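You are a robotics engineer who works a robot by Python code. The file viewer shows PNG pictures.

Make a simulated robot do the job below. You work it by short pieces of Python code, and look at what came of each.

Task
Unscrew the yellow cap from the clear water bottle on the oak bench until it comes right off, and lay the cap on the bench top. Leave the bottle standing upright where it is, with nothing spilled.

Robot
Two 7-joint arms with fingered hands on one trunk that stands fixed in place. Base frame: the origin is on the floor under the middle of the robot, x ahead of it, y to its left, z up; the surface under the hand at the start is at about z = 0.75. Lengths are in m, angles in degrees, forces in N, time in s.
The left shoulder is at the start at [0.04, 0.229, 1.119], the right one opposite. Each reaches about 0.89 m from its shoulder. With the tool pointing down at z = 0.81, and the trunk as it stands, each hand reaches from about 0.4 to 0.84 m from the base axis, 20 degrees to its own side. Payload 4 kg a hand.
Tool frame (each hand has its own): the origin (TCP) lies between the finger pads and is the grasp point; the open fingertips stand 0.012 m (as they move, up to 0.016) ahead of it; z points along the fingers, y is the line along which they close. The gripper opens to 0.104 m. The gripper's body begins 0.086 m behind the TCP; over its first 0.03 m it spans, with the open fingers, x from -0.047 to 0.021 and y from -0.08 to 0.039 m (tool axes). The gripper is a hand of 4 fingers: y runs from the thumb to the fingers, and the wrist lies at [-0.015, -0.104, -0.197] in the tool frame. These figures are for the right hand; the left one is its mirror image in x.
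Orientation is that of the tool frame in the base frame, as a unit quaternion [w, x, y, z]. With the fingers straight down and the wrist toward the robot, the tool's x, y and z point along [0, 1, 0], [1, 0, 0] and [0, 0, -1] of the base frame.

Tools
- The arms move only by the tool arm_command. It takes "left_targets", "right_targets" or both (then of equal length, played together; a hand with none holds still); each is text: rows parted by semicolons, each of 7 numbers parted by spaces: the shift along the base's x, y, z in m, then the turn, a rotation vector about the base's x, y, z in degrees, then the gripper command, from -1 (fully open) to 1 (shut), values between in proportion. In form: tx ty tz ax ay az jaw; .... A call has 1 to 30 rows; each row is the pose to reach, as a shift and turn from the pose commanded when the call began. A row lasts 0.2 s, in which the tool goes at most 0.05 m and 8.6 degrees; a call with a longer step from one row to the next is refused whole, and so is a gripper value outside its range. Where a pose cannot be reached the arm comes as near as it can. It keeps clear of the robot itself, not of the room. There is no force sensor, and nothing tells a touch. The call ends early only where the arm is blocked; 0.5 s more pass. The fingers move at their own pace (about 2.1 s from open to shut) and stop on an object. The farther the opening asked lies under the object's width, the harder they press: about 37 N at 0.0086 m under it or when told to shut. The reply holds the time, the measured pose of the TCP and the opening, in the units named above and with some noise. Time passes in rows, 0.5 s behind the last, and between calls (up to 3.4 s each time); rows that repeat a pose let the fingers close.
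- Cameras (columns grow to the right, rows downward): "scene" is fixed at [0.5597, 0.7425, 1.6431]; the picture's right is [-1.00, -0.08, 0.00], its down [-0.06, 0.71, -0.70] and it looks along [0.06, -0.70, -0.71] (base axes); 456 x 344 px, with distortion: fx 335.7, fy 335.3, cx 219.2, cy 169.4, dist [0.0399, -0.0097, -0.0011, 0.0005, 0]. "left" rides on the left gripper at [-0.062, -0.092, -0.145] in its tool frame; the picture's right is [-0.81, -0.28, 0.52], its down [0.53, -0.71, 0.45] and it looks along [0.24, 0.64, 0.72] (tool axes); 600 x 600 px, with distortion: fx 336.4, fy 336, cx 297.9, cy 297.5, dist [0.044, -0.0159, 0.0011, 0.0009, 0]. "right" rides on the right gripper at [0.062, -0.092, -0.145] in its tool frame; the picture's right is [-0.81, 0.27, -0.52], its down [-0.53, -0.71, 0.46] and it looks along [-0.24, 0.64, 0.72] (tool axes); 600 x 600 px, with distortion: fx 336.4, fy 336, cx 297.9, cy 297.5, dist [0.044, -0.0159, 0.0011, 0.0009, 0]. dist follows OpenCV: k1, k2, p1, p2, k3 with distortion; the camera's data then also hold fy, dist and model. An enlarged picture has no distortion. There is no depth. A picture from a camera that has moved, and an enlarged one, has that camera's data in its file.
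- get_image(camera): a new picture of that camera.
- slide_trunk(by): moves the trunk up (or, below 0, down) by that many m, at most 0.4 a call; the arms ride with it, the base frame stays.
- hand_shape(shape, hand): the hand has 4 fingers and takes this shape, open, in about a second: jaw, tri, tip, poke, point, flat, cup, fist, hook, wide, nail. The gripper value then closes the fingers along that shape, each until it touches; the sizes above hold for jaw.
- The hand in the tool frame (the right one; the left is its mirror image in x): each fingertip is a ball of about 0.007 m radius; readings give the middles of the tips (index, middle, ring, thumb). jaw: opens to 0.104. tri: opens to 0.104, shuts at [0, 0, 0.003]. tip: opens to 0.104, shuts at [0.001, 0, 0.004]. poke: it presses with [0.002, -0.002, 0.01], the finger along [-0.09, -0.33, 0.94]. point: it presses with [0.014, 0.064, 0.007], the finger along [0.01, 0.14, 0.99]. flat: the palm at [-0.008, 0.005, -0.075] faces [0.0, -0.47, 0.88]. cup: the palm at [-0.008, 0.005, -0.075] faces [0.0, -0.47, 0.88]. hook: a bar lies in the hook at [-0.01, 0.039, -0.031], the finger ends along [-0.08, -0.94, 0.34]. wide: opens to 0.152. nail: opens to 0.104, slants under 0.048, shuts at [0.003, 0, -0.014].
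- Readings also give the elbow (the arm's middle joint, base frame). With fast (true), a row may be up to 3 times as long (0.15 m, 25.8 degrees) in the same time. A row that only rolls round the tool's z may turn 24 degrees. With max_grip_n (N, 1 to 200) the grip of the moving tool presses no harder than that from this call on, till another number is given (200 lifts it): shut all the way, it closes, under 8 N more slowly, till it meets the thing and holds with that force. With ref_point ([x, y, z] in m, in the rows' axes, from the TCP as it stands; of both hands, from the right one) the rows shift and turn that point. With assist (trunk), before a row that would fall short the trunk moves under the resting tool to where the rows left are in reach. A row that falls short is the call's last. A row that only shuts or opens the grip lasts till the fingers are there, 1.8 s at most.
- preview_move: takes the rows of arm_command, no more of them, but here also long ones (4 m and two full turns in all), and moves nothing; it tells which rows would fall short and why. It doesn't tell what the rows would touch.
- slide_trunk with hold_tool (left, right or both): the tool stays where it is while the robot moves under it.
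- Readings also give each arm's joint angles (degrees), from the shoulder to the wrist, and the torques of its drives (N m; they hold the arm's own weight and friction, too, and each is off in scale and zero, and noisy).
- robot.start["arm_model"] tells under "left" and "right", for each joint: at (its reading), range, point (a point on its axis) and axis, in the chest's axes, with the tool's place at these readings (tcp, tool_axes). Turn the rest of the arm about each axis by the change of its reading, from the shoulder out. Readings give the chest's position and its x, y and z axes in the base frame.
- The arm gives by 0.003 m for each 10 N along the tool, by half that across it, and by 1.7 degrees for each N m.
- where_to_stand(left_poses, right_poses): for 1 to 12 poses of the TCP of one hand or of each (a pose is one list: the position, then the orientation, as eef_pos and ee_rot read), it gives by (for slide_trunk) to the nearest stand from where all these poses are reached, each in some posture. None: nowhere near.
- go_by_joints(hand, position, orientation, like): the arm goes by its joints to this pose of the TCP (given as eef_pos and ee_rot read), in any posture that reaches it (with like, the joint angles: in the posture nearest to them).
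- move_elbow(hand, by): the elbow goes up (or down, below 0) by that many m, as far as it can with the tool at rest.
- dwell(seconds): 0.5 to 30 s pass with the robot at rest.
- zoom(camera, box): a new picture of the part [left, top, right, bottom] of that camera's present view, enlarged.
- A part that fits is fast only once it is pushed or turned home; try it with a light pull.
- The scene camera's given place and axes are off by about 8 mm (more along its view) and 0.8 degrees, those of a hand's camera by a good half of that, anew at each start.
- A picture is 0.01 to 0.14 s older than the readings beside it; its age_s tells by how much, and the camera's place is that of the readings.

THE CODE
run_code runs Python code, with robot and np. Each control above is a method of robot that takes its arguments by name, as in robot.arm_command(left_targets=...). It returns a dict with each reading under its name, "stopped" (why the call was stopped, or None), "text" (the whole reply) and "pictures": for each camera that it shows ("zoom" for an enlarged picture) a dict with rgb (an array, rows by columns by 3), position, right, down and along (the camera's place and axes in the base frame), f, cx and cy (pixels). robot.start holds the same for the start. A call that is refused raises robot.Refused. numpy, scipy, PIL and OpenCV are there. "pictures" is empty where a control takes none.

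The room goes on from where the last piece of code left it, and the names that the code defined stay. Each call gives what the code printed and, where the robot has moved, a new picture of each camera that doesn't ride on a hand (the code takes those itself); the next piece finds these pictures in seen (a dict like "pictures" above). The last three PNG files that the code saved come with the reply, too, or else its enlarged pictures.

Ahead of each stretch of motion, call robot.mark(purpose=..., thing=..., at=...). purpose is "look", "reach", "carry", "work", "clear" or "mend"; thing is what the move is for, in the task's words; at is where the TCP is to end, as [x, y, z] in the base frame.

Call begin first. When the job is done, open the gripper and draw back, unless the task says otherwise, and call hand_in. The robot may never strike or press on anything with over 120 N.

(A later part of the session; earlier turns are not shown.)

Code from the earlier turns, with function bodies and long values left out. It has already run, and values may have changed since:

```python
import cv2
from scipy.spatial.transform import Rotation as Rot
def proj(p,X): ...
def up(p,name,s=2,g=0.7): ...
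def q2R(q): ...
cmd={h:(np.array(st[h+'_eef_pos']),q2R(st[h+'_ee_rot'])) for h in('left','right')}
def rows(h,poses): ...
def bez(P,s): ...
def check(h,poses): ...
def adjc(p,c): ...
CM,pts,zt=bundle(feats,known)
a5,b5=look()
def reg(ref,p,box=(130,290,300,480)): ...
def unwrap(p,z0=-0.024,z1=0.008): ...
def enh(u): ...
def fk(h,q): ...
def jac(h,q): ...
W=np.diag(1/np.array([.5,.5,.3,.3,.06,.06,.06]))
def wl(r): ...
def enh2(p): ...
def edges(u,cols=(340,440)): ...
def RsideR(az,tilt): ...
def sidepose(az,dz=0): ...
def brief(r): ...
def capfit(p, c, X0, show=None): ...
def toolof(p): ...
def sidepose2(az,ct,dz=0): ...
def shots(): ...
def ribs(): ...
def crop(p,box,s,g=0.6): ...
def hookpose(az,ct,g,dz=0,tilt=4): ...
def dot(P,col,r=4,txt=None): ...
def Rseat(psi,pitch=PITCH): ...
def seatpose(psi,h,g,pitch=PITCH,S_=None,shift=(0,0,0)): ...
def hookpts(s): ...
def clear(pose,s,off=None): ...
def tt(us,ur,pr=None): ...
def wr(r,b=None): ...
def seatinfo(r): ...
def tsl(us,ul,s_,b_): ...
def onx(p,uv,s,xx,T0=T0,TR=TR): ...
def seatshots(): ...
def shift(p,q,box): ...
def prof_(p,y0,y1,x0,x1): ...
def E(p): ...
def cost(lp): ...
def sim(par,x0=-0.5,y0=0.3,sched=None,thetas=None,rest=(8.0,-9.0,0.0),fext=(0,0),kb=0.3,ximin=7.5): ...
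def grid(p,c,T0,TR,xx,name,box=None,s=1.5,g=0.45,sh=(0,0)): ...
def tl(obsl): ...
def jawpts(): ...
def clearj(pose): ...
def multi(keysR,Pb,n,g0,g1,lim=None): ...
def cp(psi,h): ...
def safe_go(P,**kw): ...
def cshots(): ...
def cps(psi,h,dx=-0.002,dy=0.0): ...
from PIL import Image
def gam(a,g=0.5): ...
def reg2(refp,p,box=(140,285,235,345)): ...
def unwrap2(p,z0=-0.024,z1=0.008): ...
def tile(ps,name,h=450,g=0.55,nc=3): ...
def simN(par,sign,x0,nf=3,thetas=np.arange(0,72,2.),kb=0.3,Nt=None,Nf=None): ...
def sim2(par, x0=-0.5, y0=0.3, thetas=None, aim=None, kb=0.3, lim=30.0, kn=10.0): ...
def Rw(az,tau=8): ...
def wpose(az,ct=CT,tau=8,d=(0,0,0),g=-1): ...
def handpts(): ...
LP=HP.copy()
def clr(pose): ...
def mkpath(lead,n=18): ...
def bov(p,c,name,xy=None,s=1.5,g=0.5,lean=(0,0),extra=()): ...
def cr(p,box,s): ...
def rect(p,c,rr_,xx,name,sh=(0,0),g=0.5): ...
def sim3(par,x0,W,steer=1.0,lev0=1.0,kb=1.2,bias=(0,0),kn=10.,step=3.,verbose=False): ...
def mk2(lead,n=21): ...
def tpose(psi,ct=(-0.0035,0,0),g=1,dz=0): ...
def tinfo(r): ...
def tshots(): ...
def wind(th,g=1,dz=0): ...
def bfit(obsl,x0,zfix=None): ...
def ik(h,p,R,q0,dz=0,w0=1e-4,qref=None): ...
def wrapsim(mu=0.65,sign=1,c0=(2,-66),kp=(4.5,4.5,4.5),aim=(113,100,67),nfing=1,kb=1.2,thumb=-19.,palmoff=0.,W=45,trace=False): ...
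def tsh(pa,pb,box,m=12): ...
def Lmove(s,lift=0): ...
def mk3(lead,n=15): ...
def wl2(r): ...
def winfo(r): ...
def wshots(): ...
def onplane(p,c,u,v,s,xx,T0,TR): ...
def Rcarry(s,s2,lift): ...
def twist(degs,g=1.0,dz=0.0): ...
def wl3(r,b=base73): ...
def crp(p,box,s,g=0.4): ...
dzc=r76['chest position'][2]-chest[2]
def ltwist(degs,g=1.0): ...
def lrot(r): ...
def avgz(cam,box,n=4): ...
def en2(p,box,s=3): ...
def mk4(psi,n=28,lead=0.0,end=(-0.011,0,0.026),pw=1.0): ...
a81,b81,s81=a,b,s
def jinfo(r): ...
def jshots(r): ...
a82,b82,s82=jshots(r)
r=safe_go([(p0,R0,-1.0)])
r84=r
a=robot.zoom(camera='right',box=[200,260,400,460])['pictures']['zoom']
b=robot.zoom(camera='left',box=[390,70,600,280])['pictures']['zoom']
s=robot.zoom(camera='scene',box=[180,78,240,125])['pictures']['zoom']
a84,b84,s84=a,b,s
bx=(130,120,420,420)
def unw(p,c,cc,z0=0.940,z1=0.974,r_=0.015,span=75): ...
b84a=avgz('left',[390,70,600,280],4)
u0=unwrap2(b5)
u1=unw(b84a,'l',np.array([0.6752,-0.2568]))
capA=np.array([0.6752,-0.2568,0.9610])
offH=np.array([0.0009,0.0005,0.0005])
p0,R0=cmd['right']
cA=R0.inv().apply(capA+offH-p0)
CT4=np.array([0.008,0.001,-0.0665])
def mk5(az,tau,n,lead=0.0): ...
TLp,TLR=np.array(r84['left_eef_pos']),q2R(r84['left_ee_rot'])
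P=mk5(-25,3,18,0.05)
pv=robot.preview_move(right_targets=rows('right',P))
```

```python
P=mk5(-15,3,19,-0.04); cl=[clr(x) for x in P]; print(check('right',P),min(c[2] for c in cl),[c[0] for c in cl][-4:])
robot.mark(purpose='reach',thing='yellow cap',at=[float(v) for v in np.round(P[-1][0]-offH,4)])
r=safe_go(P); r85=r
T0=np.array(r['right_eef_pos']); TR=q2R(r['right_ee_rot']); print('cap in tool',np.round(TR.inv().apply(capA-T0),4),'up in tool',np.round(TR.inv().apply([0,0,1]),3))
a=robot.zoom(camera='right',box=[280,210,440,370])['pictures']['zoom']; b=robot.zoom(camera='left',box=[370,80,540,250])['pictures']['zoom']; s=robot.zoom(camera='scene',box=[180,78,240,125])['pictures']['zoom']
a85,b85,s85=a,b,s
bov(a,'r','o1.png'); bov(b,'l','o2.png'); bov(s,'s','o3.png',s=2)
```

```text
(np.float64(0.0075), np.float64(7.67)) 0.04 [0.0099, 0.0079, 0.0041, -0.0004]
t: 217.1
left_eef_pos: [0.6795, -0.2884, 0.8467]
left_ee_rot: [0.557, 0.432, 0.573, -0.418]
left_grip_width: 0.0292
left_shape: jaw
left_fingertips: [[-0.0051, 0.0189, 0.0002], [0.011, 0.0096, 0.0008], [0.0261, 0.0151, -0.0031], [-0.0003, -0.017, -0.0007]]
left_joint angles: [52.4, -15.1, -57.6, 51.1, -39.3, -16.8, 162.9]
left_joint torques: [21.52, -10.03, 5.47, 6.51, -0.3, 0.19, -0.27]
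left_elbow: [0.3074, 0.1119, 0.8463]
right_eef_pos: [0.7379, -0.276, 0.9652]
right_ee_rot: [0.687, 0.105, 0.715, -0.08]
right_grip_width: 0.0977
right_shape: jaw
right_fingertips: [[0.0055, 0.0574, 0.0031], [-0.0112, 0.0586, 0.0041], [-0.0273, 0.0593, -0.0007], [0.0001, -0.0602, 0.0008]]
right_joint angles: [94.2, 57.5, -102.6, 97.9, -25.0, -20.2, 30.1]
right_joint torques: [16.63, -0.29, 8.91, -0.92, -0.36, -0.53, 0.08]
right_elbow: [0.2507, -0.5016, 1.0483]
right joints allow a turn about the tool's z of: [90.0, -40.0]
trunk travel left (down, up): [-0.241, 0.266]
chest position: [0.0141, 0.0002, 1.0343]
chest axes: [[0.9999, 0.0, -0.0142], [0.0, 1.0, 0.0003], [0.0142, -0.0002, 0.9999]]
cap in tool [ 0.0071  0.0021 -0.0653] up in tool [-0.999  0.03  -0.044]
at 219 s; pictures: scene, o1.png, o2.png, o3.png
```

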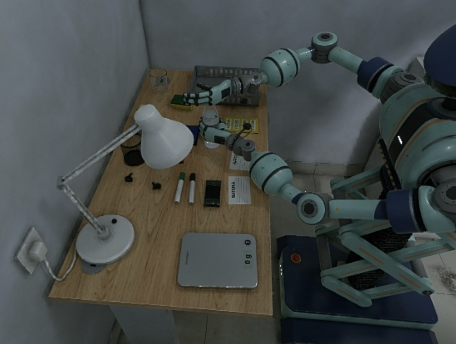

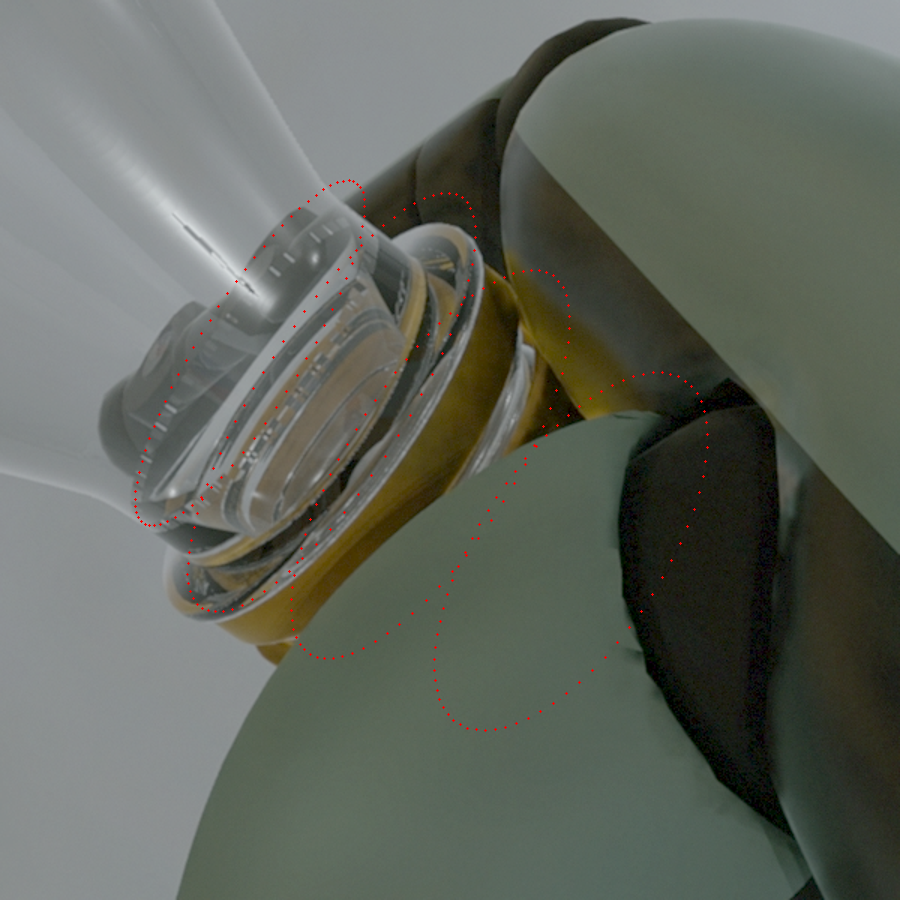

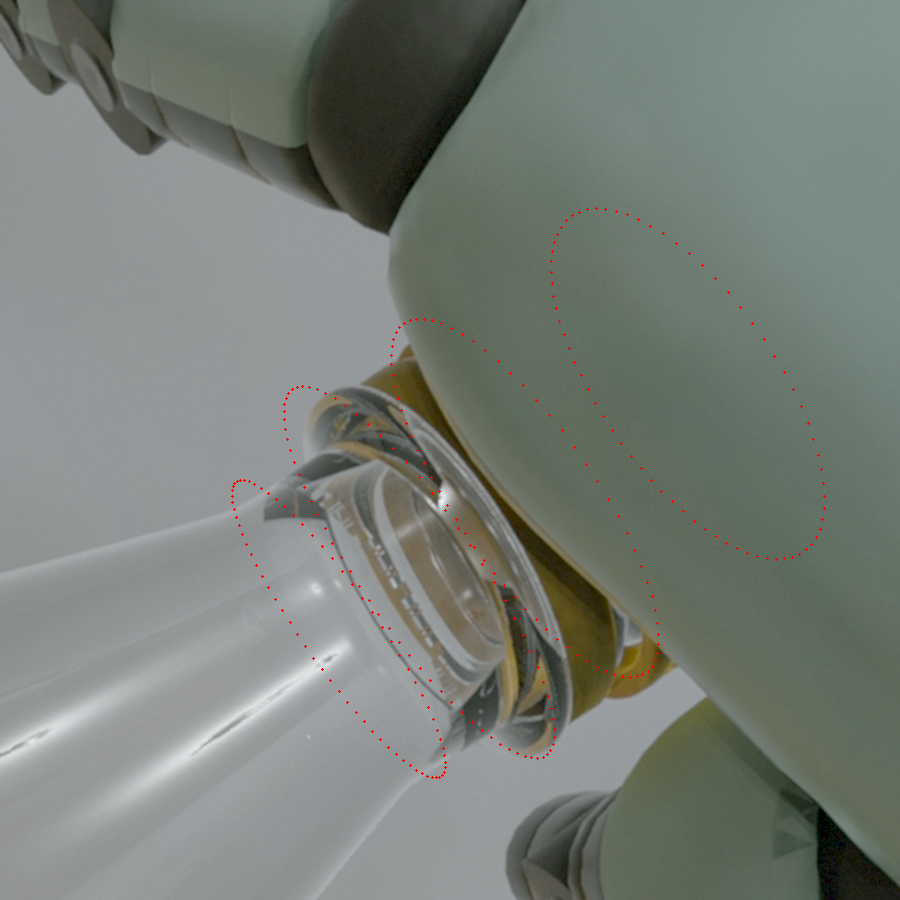

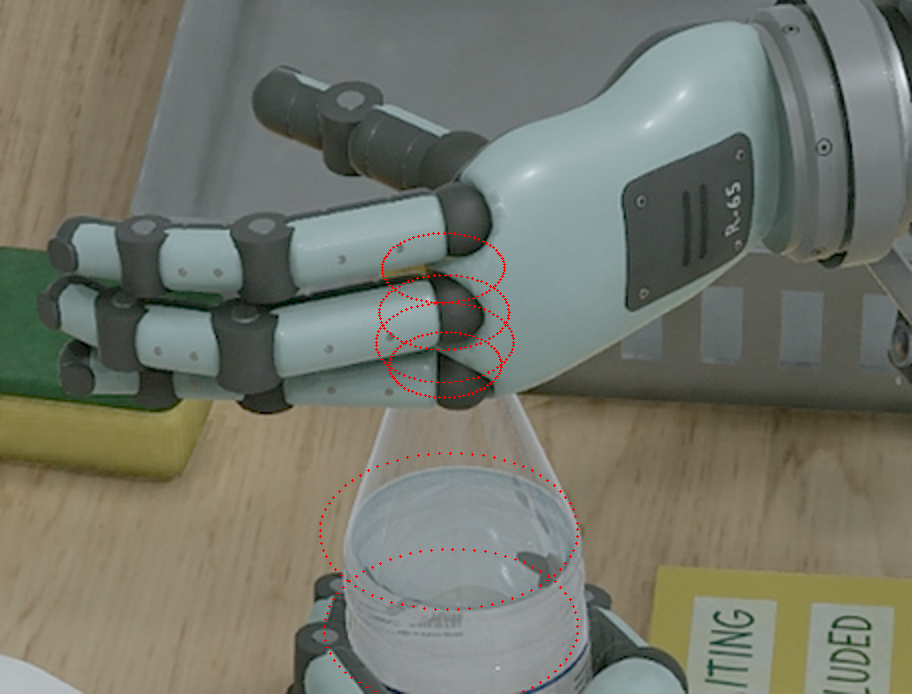

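```python
r=robot.hand_shape(shape='tip',hand='right'); print(r['right_fingertips'],r['right_eef_pos'])
p0,R0=cmd['right']
r=safe_go([(p0,R0,1.0)]*4,max_grip_n=200); r86=r
T0=np.array(r['right_eef_pos']); TR=q2R(r['right_ee_rot']); print('cap in tool',np.round(TR.inv().apply(capA-T0),4))
a=robot.zoom(camera='right',box=[280,210,440,370])['pictures']['zoom']; b=robot.zoom(camera='left',box=[370,80,540,250])['pictures']['zoom']; s=robot.zoom(camera='scene',box=[180,78,240,125])['pictures']['zoom']
a86,b86,s86=a,b,s
bov(a,'r','o1.png'); bov(b,'l','o2.png'); up(s,'o3.png',2,0.55)
```

```text
[[0.0, 0.0546, 0.0025], [-0.0101, -0.0038, -0.0455], [-0.0245, -0.0084, -0.0506], [0.0001, -0.0602, 0.0008]] [0.7385, -0.2751, 0.9655]
t: 226.7
left_eef_pos: [0.679, -0.2882, 0.8474]
left_ee_rot: [0.558, 0.433, 0.572, -0.418]
left_grip_width: 0.0282
left_shape: jaw
left_fingertips: [[-0.0061, 0.0188, 0.0012], [0.0108, 0.0103, 0.0014], [0.027, 0.0155, -0.0033], [-0.0003, -0.017, -0.0007]]
left_joint angles: [52.1, -15.1, -57.2, 51.3, -39.9, -16.6, 163.1]
left_joint torques: [20.95, -9.12, 5.53, 5.54, -0.28, 0.01, -0.35]
left_elbow: [0.3048, 0.1129, 0.8462]
right_eef_pos: [0.7388, -0.275, 0.9655]
right_ee_rot: [0.688, 0.106, 0.713, -0.077]
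right_grip_width: 0.0102
right_shape: tip
right_fingertips: [[0.0056, -0.0196, -0.0097], [-0.0082, -0.0009, -0.0561], [-0.0252, -0.0058, -0.0666], [-0.0037, 0.0091, -0.008]]
right_joint angles: [93.6, 57.5, -102.0, 97.9, -25.6, -20.3, 30.5]
right_joint torques: [17.35, 0.19, 9.25, -0.15, -0.54, -0.39, -0.06]
right_elbow: [0.2488, -0.5027, 1.04]
right joints allow a turn about the tool's z of: [90.0, -40.0]
trunk travel left (down, up): [-0.241, 0.266]
chest position: [0.0141, 0.0002, 1.0343]
chest axes: [[0.9999, 0.0, -0.0142], [0.0, 1.0, 0.0002], [0.0142, -0.0002, 0.9999]]
cap in tool [ 0.0072  0.001  -0.0659]
at 227 s; pictures: scene, o1.png, o2.png, o3.png
```

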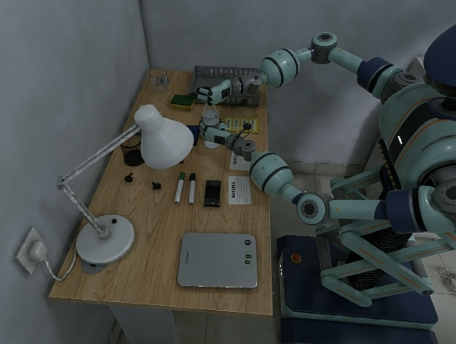

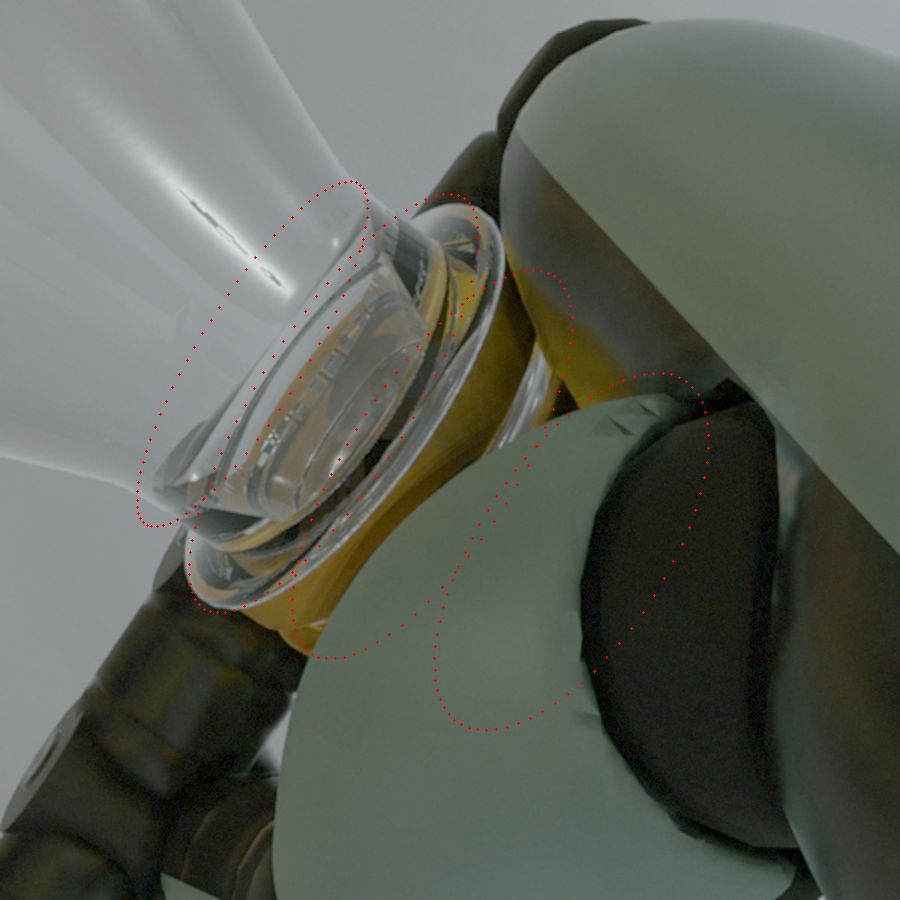

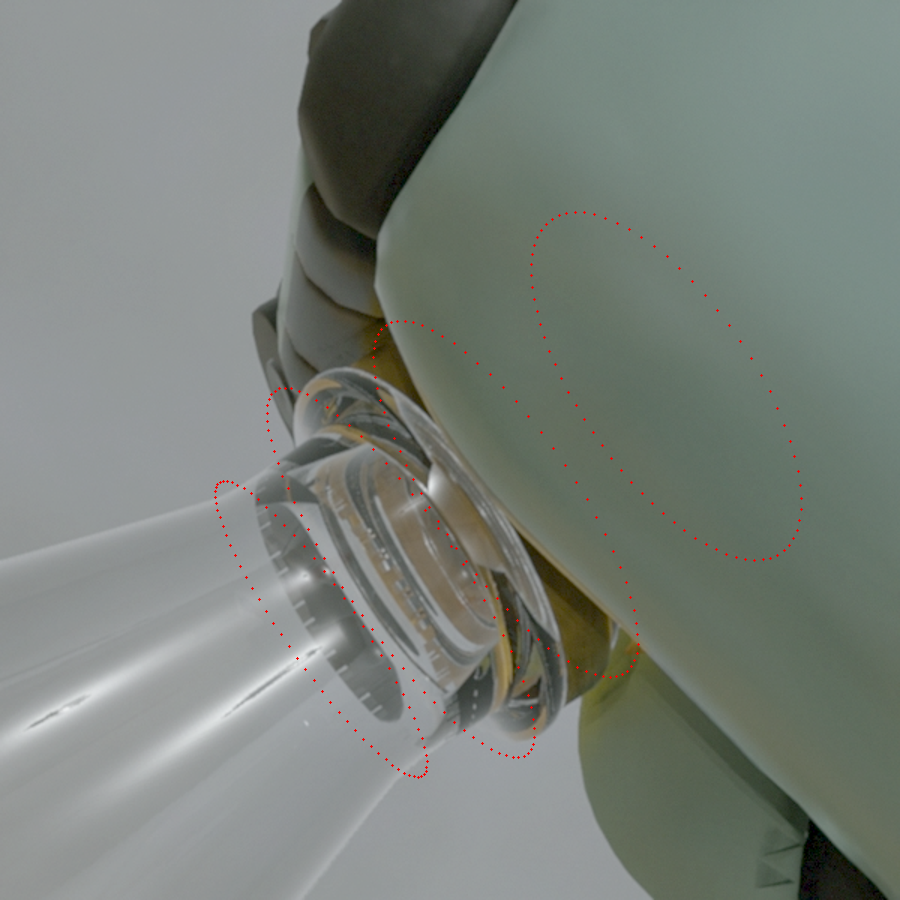

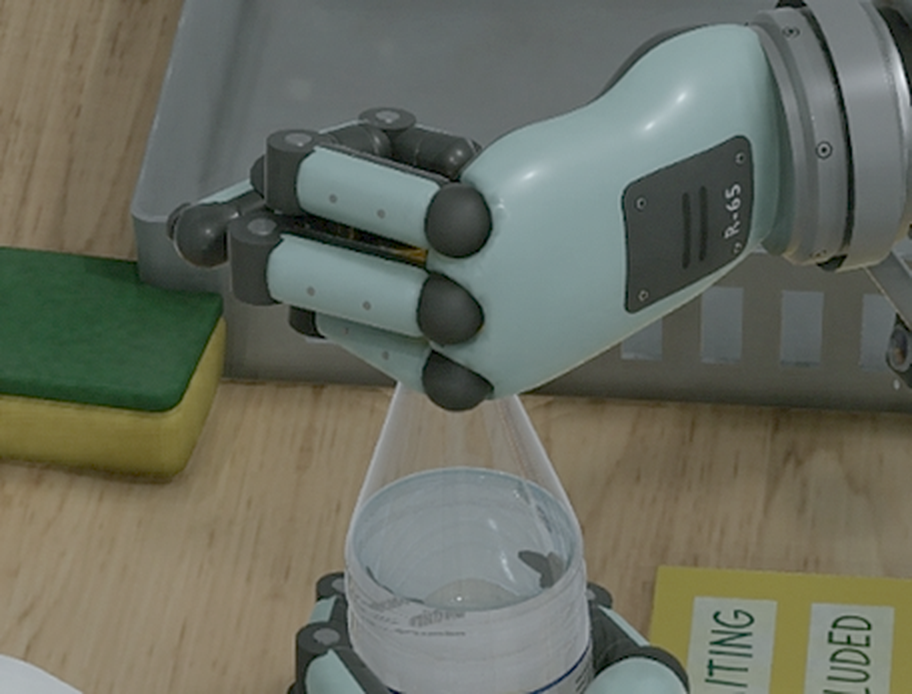

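```python
def wr(r,rb):
    J=jac('right',r['right_joint angles']); return np.round(np.linalg.lstsq(W@J.T,W@(np.array(r['right_joint torques'])-np.array(rb['right_joint torques'])),rcond=None)[0],1)
CP=np.array([0.007,0.001,-0.066])
def pinfo(r,rb=None):
    T0=np.array(r['right_eef_pos']); TR=q2R(r['right_ee_rot'])
    print('defl TCP',np.round((cmd['right'][0]-T0-offH)*1e3,1),'rot err',np.round(np.degrees((TR*cmd['right'][1].inv()).as_rotvec()),2),'cap pt',np.round(T0+TR.apply(CP),4),'up in tool',np.round(TR.inv().apply([0,0,1]),3))
    print('tips',(np.array(r['right_fingertips'])*1e3).round(1).tolist(),'R wrench',wr(r,rb or r86),'chest',r['chest position'])
    print('L pos',r['left_eef_pos'],'L rot',lrot(r),'L wrench',wl3(r,np.array(r86['left_joint torques'])))
def pshots():
    a=robot.zoom(camera='right',box=[280,210,440,370])['pictures']['zoom']; b=robot.get_image(camera='left')['pictures']['left']; s=robot.zoom(camera='scene',box=[180,78,240,125])['pictures']['zoom']
    bov(a,'r','o1.png'); bov(b,'l','o2.png'); up(s,'o3.png',2,0.55); return a,b,s
pinfo(r86)
p0,R0=cmd['right']
robot.mark(purpose='work',thing='yellow cap',at=[float(v) for v in np.round(p0-offH-[0,0,0.004],4)])
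r=safe_go([(p0-[0,0,d_],R0,1.0) for d_ in (0.003,0.006,0.009,0.012)]); r87=r; pinfo(r); a87,l87,s87=pshots()
```

```text
defl TCP [ 0.6 -0.2  0.4] rot err [ 0.55 -0.49  0.1 ] cap pt [ 0.6751 -0.2568  0.9612] up in tool [-0.999  0.036 -0.04 ]
tips [[5.6, -19.6, -9.7], [-8.2, -0.9, -56.1], [-25.2, -5.8, -66.6], [-3.7, 9.1, -8.0]] R wrench [0. 0. 0. 0. 0. 0.] chest [0.0141, 0.0002, 1.0343]
L pos [0.679, -0.2882, 0.8474] L rot [-0.27 -0.38  0.03] L wrench [0. 0. 0. 0. 0. 0.]
t: 228.0
left_eef_pos: [0.6781, -0.288, 0.8456]
left_ee_rot: [0.559, 0.432, 0.57, -0.42]
left_grip_width: 0.0282
left_shape: jaw
left_fingertips: [[-0.0061, 0.0188, 0.0012], [0.0108, 0.0103, 0.0014], [0.027, 0.0155, -0.0033], [-0.0003, -0.017, -0.0007]]
left_joint angles: [51.9, -15.3, -56.8, 50.9, -40.6, -16.1, 163.4]
left_joint torques: [23.07, -10.36, 6.5, 7.95, -0.55, 0.15, -0.24]
left_elbow: [0.3084, 0.1095, 0.8469]
right_eef_pos: [0.7374, -0.275, 0.9628]
right_ee_rot: [0.681, 0.11, 0.72, -0.075]
right_grip_width: 0.0118
right_shape: tip
right_fingertips: [[0.006, -0.0216, -0.0098], [-0.0076, -0.0003, -0.0578], [-0.0252, -0.0058, -0.0666], [-0.0037, 0.0091, -0.008]]
right_joint angles: [93.7, 57.4, -102.3, 97.7, -24.3, -20.0, 30.3]
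right_joint torques: [7.62, 0.97, 0.2, -0.97, 0.43, 0.49, -0.11]
right_elbow: [0.2502, -0.5022, 1.0444]
right joints allow a turn about the tool's z of: [90.0, -40.0]
trunk travel left (down, up): [-0.241, 0.266]
chest position: [0.013, -0.001, 1.0353]
chest axes: [[0.9999, 0.0, -0.0129], [0.0, 1.0, -0.0002], [0.0129, 0.0002, 0.9999]]
defl TCP [ 2.  -0.2 -8.9] rot err [ 1.17  0.57 -0.06] cap pt [ 0.6737 -0.2566  0.9599] up in tool [-0.997  0.042 -0.061]
tips [[6.0, -21.6, -9.8], [-7.6, -0.3, -57.8], [-25.2, -5.8, -66.6], [-3.7, 9.1, -8.0]] R wrench [  2.1  -1.  -16.4  -0.4  -0.7  -0.3] chest [0.013, -0.001, 1.0353]
L pos [0.6781, -0.288, 0.8456] L rot [-0.61 -0.42 -0.08] L wrench [-4.72  3.08  4.4  -0.16 -0.27  0.5 ]
at 228 s; pictures: scene, o1.png, o2.png, o3.png
```

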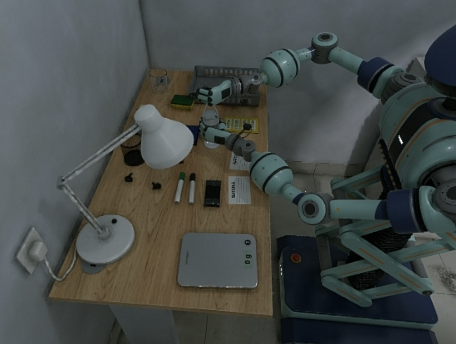

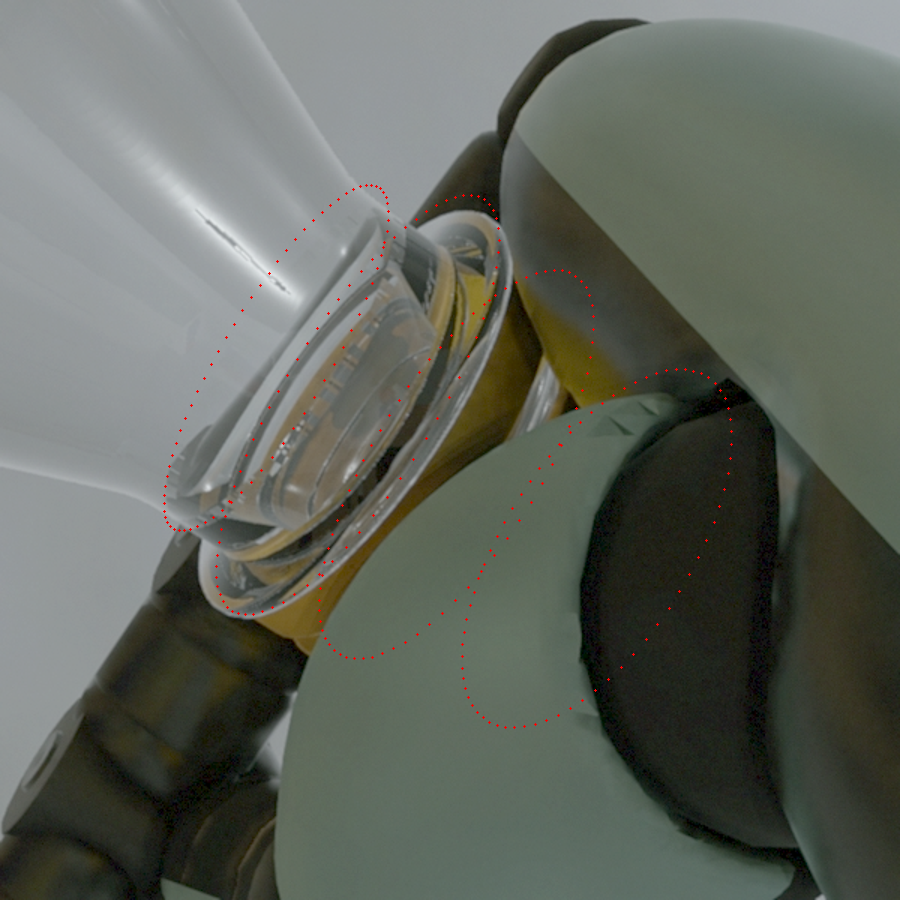

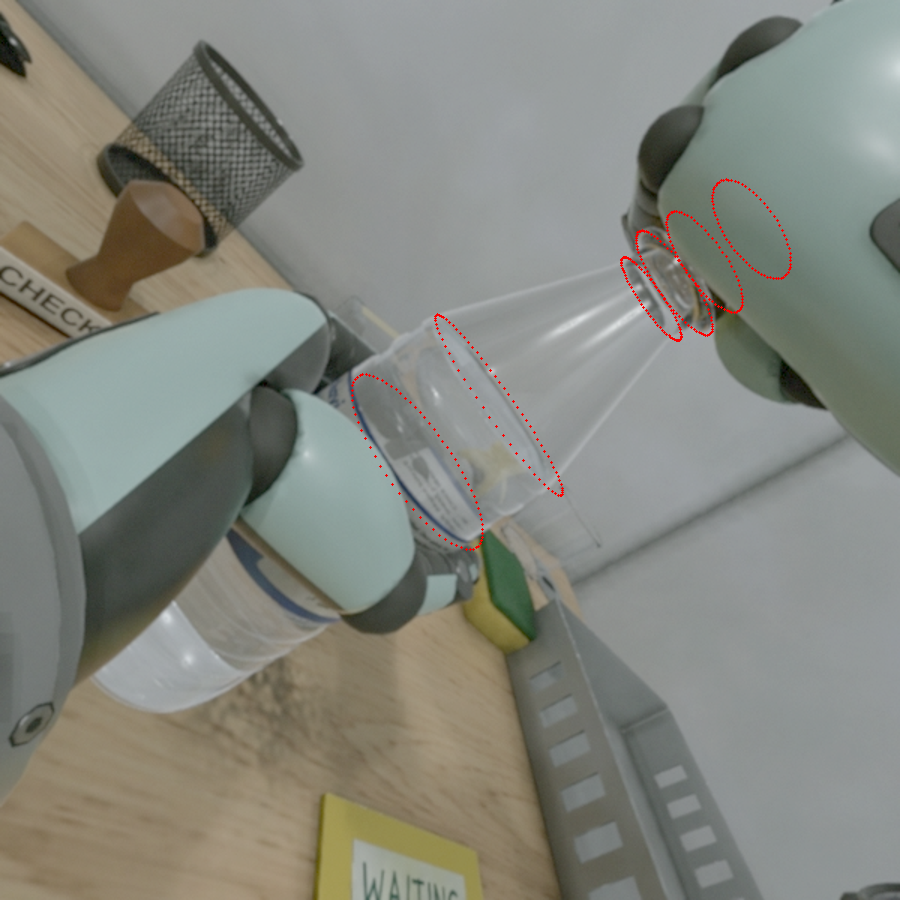

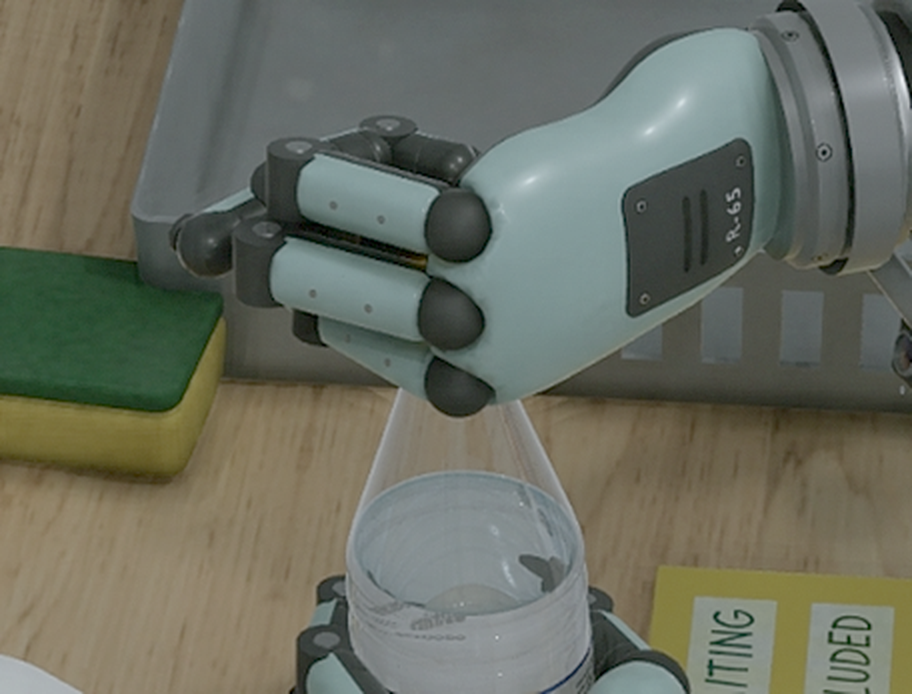

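```python
def ptw(degs,dzs,dxy=(0,0),g=1.0):
    p0,R0=cmd['right']; c=p0+R0.apply(CP); P=[]
    for d_,dz in zip(degs,dzs):
        Z=Rot.from_euler('z',d_,degrees=True); f=dz/dzs[-1] if dzs[-1] else d_/degs[-1]
        P.append((c+Z.apply(p0-c)+[dxy[0]*f,dxy[1]*f,-dz],Z*R0,g))
    return P
P=ptw([1,3,7,12,17,22,27,32,35],[0.003,0.006,0.009,0.0115,0.013,0.013,0.013,0.013,0.013],(0.001,0)); print(check('right',P))
robot.mark(purpose='work',thing='yellow cap',at=[float(v) for v in np.round(P[-1][0]-offH+[0,0,0.02],4)])
r=safe_go(P); r88=r; pinfo(r); a88,l88,s88=pshots()
```

```text
(np.float64(0.0063), np.float64(5.0))
t: 230.2
left_eef_pos: [0.6781, -0.2851, 0.8477]
left_ee_rot: [0.565, 0.423, 0.576, -0.412]
left_grip_width: 0.0289
left_shape: jaw
left_fingertips: [[-0.0058, 0.0195, 0.0007], [0.0109, 0.0088, 0.0011], [0.027, 0.0155, -0.0033], [0.0002, -0.0184, -0.0002]]
left_joint angles: [51.1, -16.0, -55.6, 50.9, -42.5, -17.3, 163.8]
left_joint torques: [25.04, -11.72, 7.1, 9.22, -0.86, 0.78, -0.19]
left_elbow: [0.3024, 0.1103, 0.8454]
right_eef_pos: [0.7381, -0.2342, 0.9595]
right_ee_rot: [0.671, -0.1, 0.724, 0.124]
right_grip_width: 0.012
right_shape: tip
right_fingertips: [[0.0068, -0.0212, -0.0107], [-0.0087, -0.0013, -0.0583], [-0.0252, -0.0058, -0.0666], [-0.004, 0.0118, -0.0084]]
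right_joint angles: [61.9, 47.8, -50.1, 75.3, -40.4, 38.8, 24.8]
right_joint torques: [0.38, 5.65, -5.72, -2.95, -2.58, 1.7, -0.1]
right_elbow: [0.2676, -0.4667, 0.9366]
right joints allow a turn about the tool's z of: [150.0, -150.0]
trunk travel left (down, up): [-0.241, 0.266]
chest position: [0.0114, 0.0006, 1.0359]
chest axes: [[0.9999, 0.0, -0.0115], [0.0, 1.0, -0.0005], [0.0115, 0.0005, 0.9999]]
defl TCP [  1.3  -1.2 -18.6] rot err [ 0.7   1.61 -1.77] cap pt [ 0.6747 -0.2538  0.9571] up in tool [-0.997  0.045 -0.069]
tips [[6.8, -21.2, -10.7], [-8.7, -1.3, -58.3], [-25.2, -5.8, -66.6], [-4.0, 11.8, -8.4]] R wrench [-24.5  -2.9 -32.4   2.   -3.2  -2.8] chest [0.0114, 0.0006, 1.0359]
L pos [0.6781, -0.2851, 0.8477] L rot [-0.67 -0.4   1.6 ] L wrench [-0.62  0.15  5.27 -0.84 -1.19 -0.04]
at 230 s; pictures: scene, o1.png, o2.png, o3.png
```

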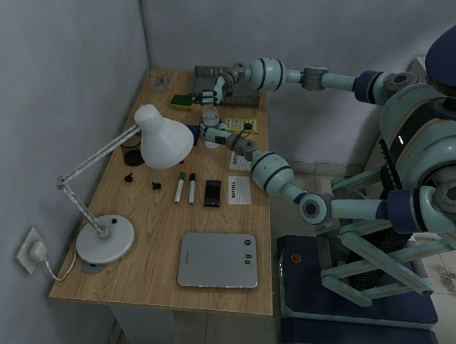

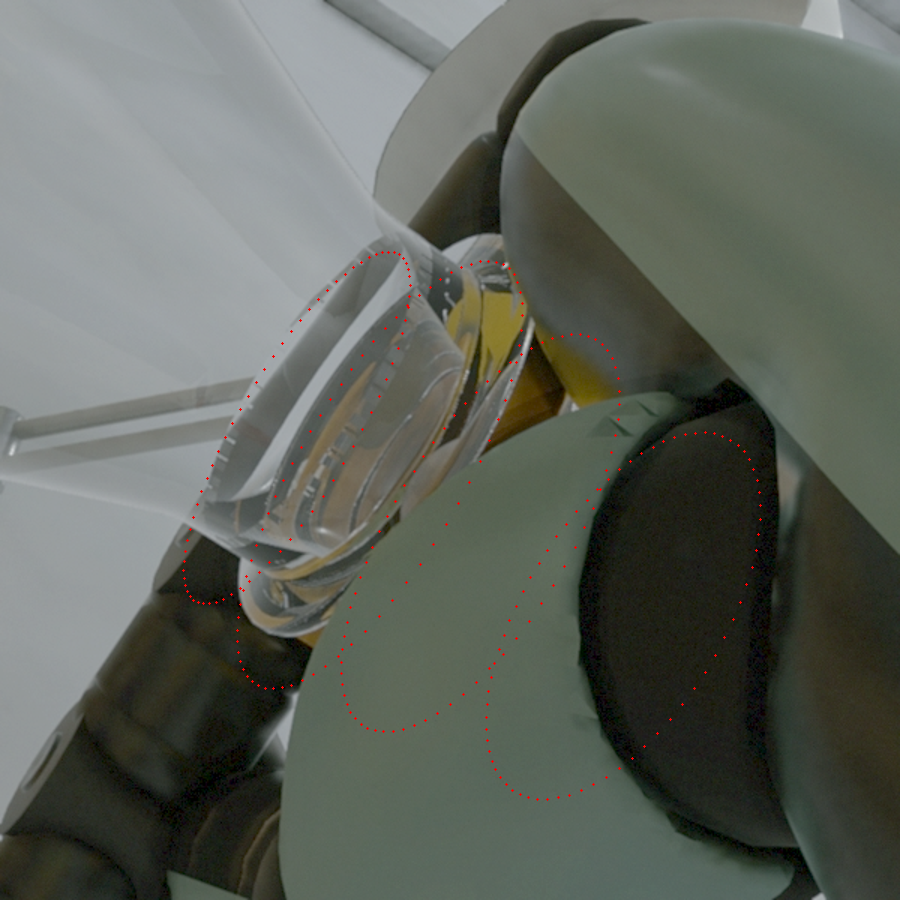

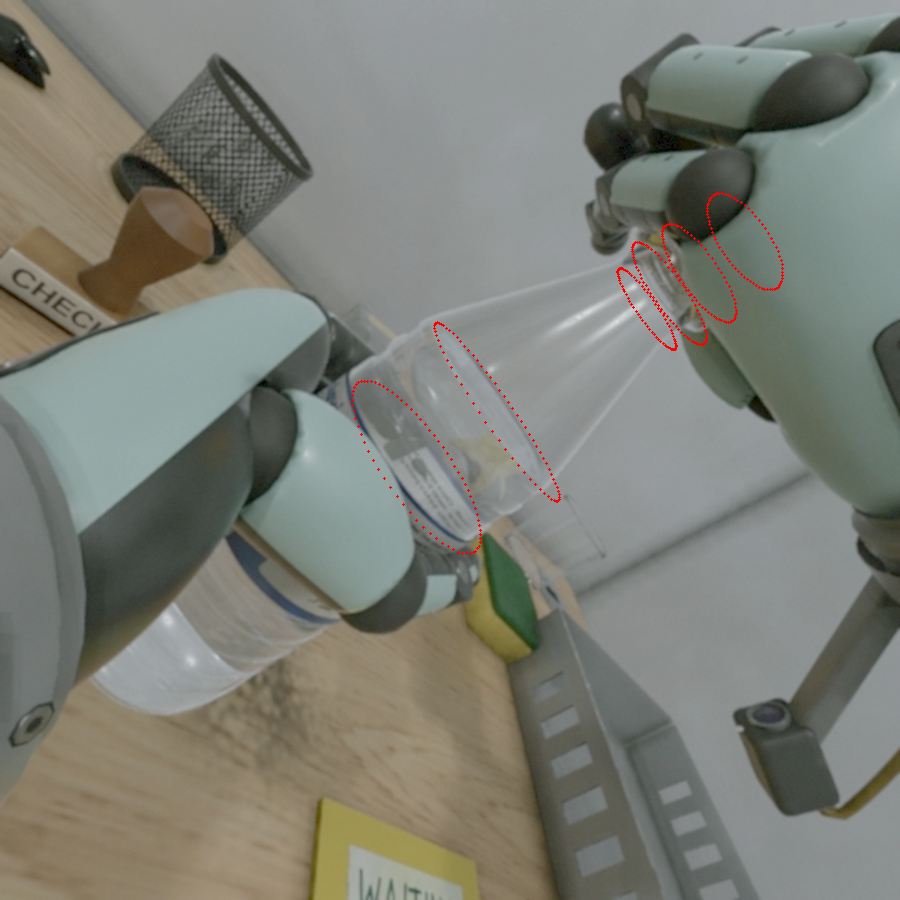

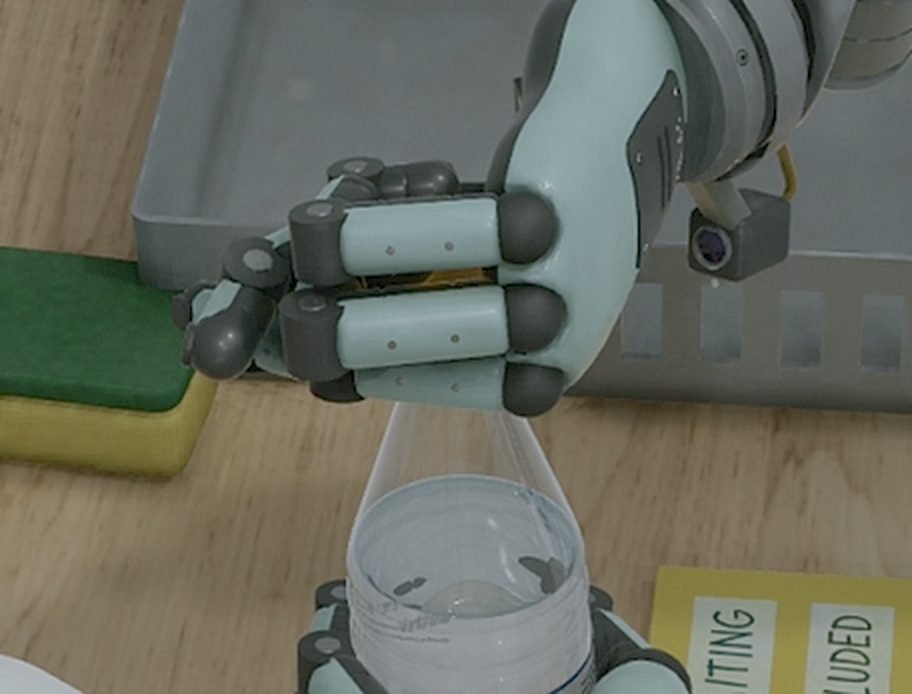

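```python
P=ptw([4,9,14,18],[0.0015,0.003,0.003,0.003],(0,-0.001)); print(check('right',P))
r=safe_go(P); r89=r; pinfo(r)
b89=avgz('left',[420,80,540,200],3); l89=robot.get_image(camera='left')['pictures']['left']; a89=robot.zoom(camera='right',box=[280,210,440,370])['pictures']['zoom']
up(dict(rgb=b89['rgb'].astype(np.uint8)),'o1.png',1.5,0.4); bov(l89,'l','o2.png'); up(a89,'o3.png',1.5,0.5)
```

```text
(np.float64(0.0058), np.float64(5.0))
t: 231.3
left_eef_pos: [0.6776, -0.2856, 0.8477]
left_ee_rot: [0.56, 0.427, 0.573, -0.419]
left_grip_width: 0.0283
left_shape: jaw
left_fingertips: [[-0.0058, 0.0206, 0.0012], [0.0113, 0.0097, 0.0024], [0.027, 0.0155, -0.0033], [0.0012, -0.0171, -0.0001]]
left_joint angles: [51.7, -15.7, -56.2, 50.6, -41.3, -16.3, 163.8]
left_joint torques: [24.8, -11.05, 6.23, 9.03, -0.73, 0.46, -0.38]
left_elbow: [0.3041, 0.1118, 0.8466]
right_eef_pos: [0.7268, -0.2146, 0.9584]
right_ee_rot: [0.64, -0.223, 0.697, 0.233]
right_grip_width: 0.012
right_shape: tip
right_fingertips: [[0.0068, -0.0212, -0.0107], [-0.0088, -0.0011, -0.0581], [-0.0252, -0.0058, -0.0666], [-0.004, 0.0118, -0.0084]]
right_joint angles: [68.2, 38.5, -48.7, 53.5, -35.9, 69.5, 15.4]
right_joint torques: [0.13, 5.03, -6.45, -3.58, -4.45, 0.47, -0.13]
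right_elbow: [0.3115, -0.4249, 0.9472]
right joints allow a turn about the tool's z of: [340.0, -150.0]
trunk travel left (down, up): [-0.241, 0.266]
chest position: [0.0111, 0.001, 1.0359]
chest axes: [[0.9999, 0.0, -0.0112], [0.0, 1.0, -0.0009], [0.0112, 0.0009, 0.9999]]
defl TCP [  2.8  -3.5 -20.5] rot err [-0.23  1.68 -0.34] cap pt [ 0.6736 -0.2542  0.9562] up in tool [-0.997  0.039 -0.072]
tips [[6.8, -21.2, -10.7], [-8.8, -1.1, -58.1], [-25.2, -5.8, -66.6], [-4.0, 11.8, -8.4]] R wrench [-28.4   4.7 -33.3   2.4  -2.5  -6.3] chest [0.0111, 0.001, 1.0359]
L pos [0.6776, -0.2856, 0.8477] L rot [-0.77 -0.11  0.51] L wrench [-5.63  3.41  7.2   0.33 -0.04  0.3 ]
at 231 s; pictures: scene, o1.png, o2.png, o3.png
```

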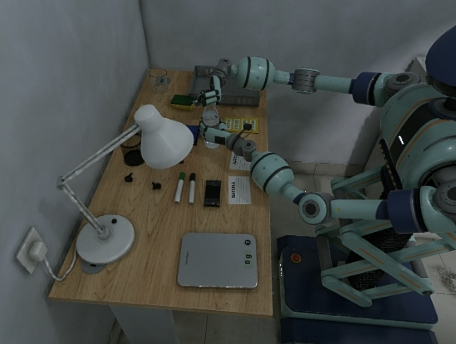

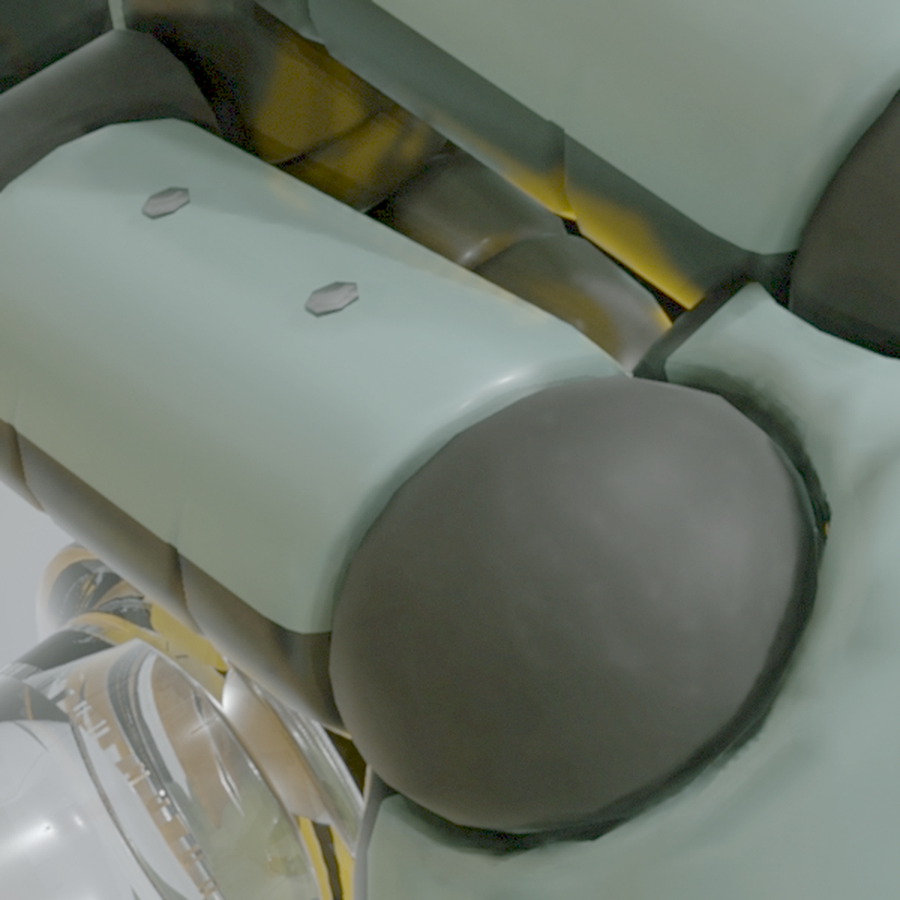

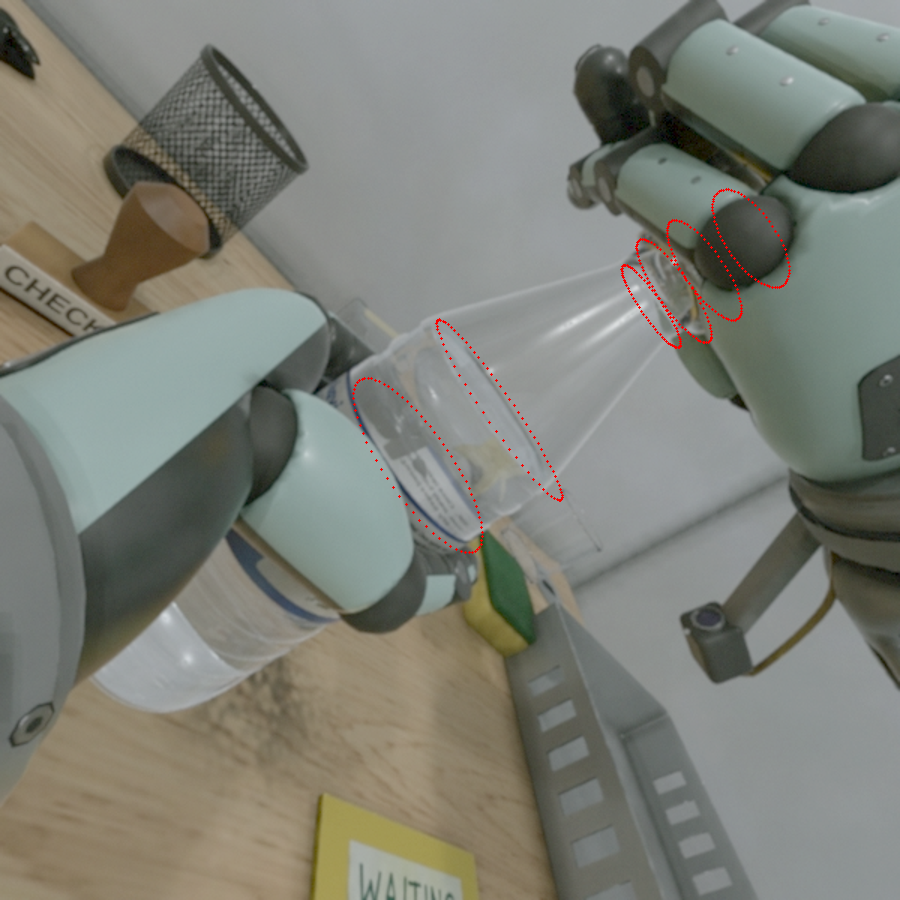

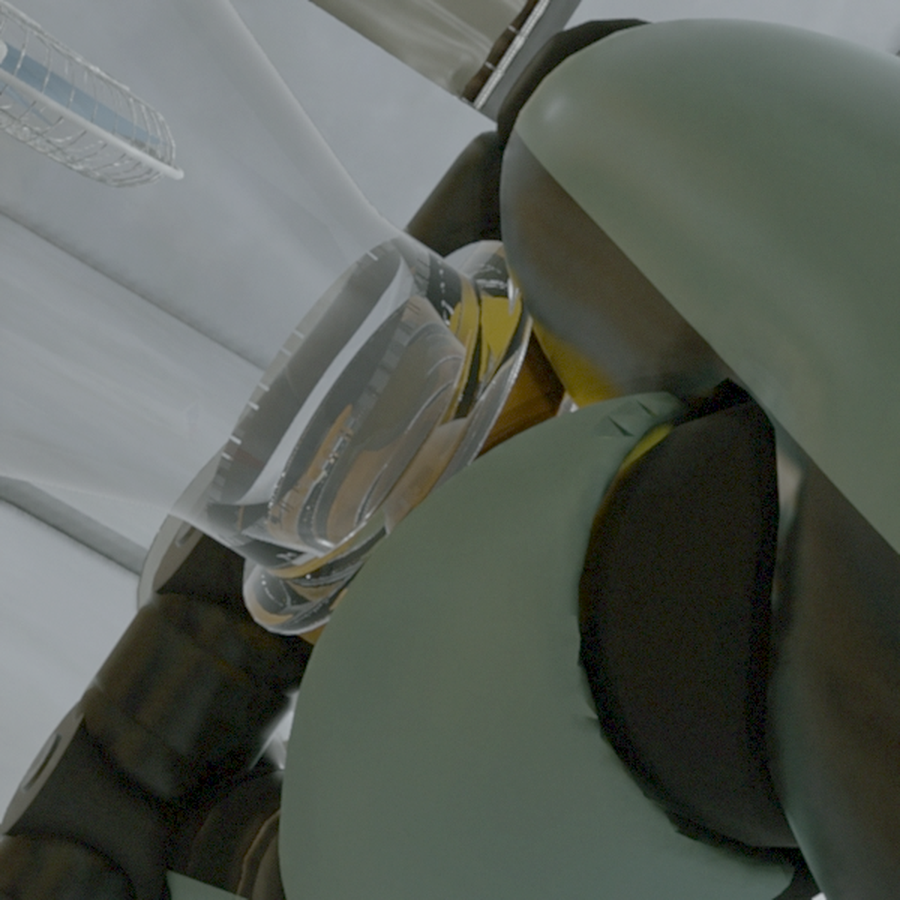

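```python
P=ptw([2,4,6,7,7],[-0.005,-0.011,-0.016,-0.020,-0.0215],(-0.001,0.001)); print(check('right',P))
r=safe_go(P); r90=r; pinfo(r)
robot.mark(purpose='clear',thing='yellow cap',at=[float(v) for v in np.round(cmd['right'][0]-offH,4)])
r=robot.hand_shape(shape='jaw',hand='right'); r91=r; print(r['text'])
a=robot.zoom(camera='right',box=[280,210,440,370])['pictures']['zoom']; b=robot.zoom(camera='left',box=[390,70,600,280])['pictures']['zoom']; s=robot.zoom(camera='scene',box=[180,78,240,125])['pictures']['zoom']
a91,b91,s91=a,b,s
up(a,'o1.png',1.5,0.5); up(b,'o2.png',1.5,0.5); bov(s,'s','o3.png',s=2)
```

```text
(np.float64(0.0066), np.float64(2.0))
t: 232.5
left_eef_pos: [0.6789, -0.2875, 0.8472]
left_ee_rot: [0.557, 0.431, 0.573, -0.418]
left_grip_width: 0.0281
left_shape: jaw
left_fingertips: [[-0.0058, 0.0206, 0.0012], [0.0113, 0.0097, 0.0024], [0.027, 0.0155, -0.0033], [0.0012, -0.0171, -0.0001]]
left_joint angles: [52.2, -15.2, -57.3, 51.3, -39.5, -16.8, 163.1]
left_joint torques: [22.67, -10.18, 5.66, 6.86, -0.51, 0.25, -0.42]
left_elbow: [0.3085, 0.1116, 0.8487]
right_eef_pos: [0.7244, -0.2109, 0.9617]
right_ee_rot: [0.632, -0.264, 0.673, 0.277]
right_grip_width: 0.012
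right_shape: tip
right_fingertips: [[0.0068, -0.0212, -0.0107], [-0.0088, -0.0011, -0.0581], [-0.0252, -0.0058, -0.0666], [-0.0035, 0.0122, -0.009]]
right_joint angles: [71.9, 34.0, -48.8, 42.8, -35.0, 81.5, 11.3]
right_joint torques: [18.81, 3.47, 3.77, 2.77, 0.27, -0.01, -0.02]
right_elbow: [0.3307, -0.4007, 0.9622]
right joints allow a turn about the tool's z of: [330.0, -160.0]
trunk travel left (down, up): [-0.241, 0.266]
chest position: [0.0142, -0.0001, 1.0357]
chest axes: [[0.9999, 0.0, -0.014], [0.0, 1.0, 0.0001], [0.014, -0.0001, 0.9999]]
defl TCP [-1.  -0.  -2.3] rot err [0.57 0.6  0.01] cap pt [ 0.6767 -0.2569  0.9578] up in tool [-0.998  0.039 -0.047]
tips [[6.8, -21.2, -10.7], [-8.8, -1.1, -58.1], [-25.2, -5.8, -66.6], [-3.5, 12.2, -9.0]] R wrench [-40.1  10.9  -2.    0.8  -0.8  -8.8] chest [0.0142, -0.0001, 1.0357]
L pos [0.6789, -0.2875, 0.8472] L rot [-0.3  -0.15  0.16] L wrench [-0.96 -0.15  2.61  0.13 -0.09  0.08]
t: 233.4
left_eef_pos: [0.6794, -0.2874, 0.847]
left_ee_rot: [0.557, 0.432, 0.573, -0.418]
left_grip_width: 0.0287
left_shape: jaw
left_fingertips: [[-0.0058, 0.0206, 0.0012], [0.0111, 0.0094, 0.0006], [0.027, 0.0155, -0.0033], [0.0004, -0.0166, 0.0]]
left_joint angles: [52.3, -15.1, -57.4, 51.1, -39.4, -16.6, 163.1]
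left_joint torques: [21.95, -10.59, 5.14, 6.5, -0.45, 0.43, -0.44]
left_elbow: [0.3099, 0.1138, 0.8497]
right_eef_pos: [0.7226, -0.2124, 0.961]
right_ee_rot: [0.633, -0.266, 0.672, 0.277]
right_grip_width: 0.0965
right_shape: jaw
right_fingertips: [[0.0043, 0.0517, 0.0055], [-0.0111, 0.0562, 0.004], [-0.0267, 0.0507, 0.0023], [-0.0009, -0.0549, 0.0029]]
right_joint angles: [71.8, 34.0, -48.7, 42.6, -35.1, 81.8, 10.7]
right_joint torques: [20.63, 2.76, 4.29, 3.53, 0.74, -0.32, -0.05]
right_elbow: [0.3288, -0.4034, 0.9597]
trunk travel left (down, up): [-0.241, 0.266]
chest position: [0.0144, -0.0001, 1.0358]
chest axes: [[0.9999, 0.0, -0.0142], [0.0, 1.0, 0.0002], [0.0142, -0.0002, 0.9999]]
at 234 s; pictures: scene, o1.png, o2.png, o3.png
```

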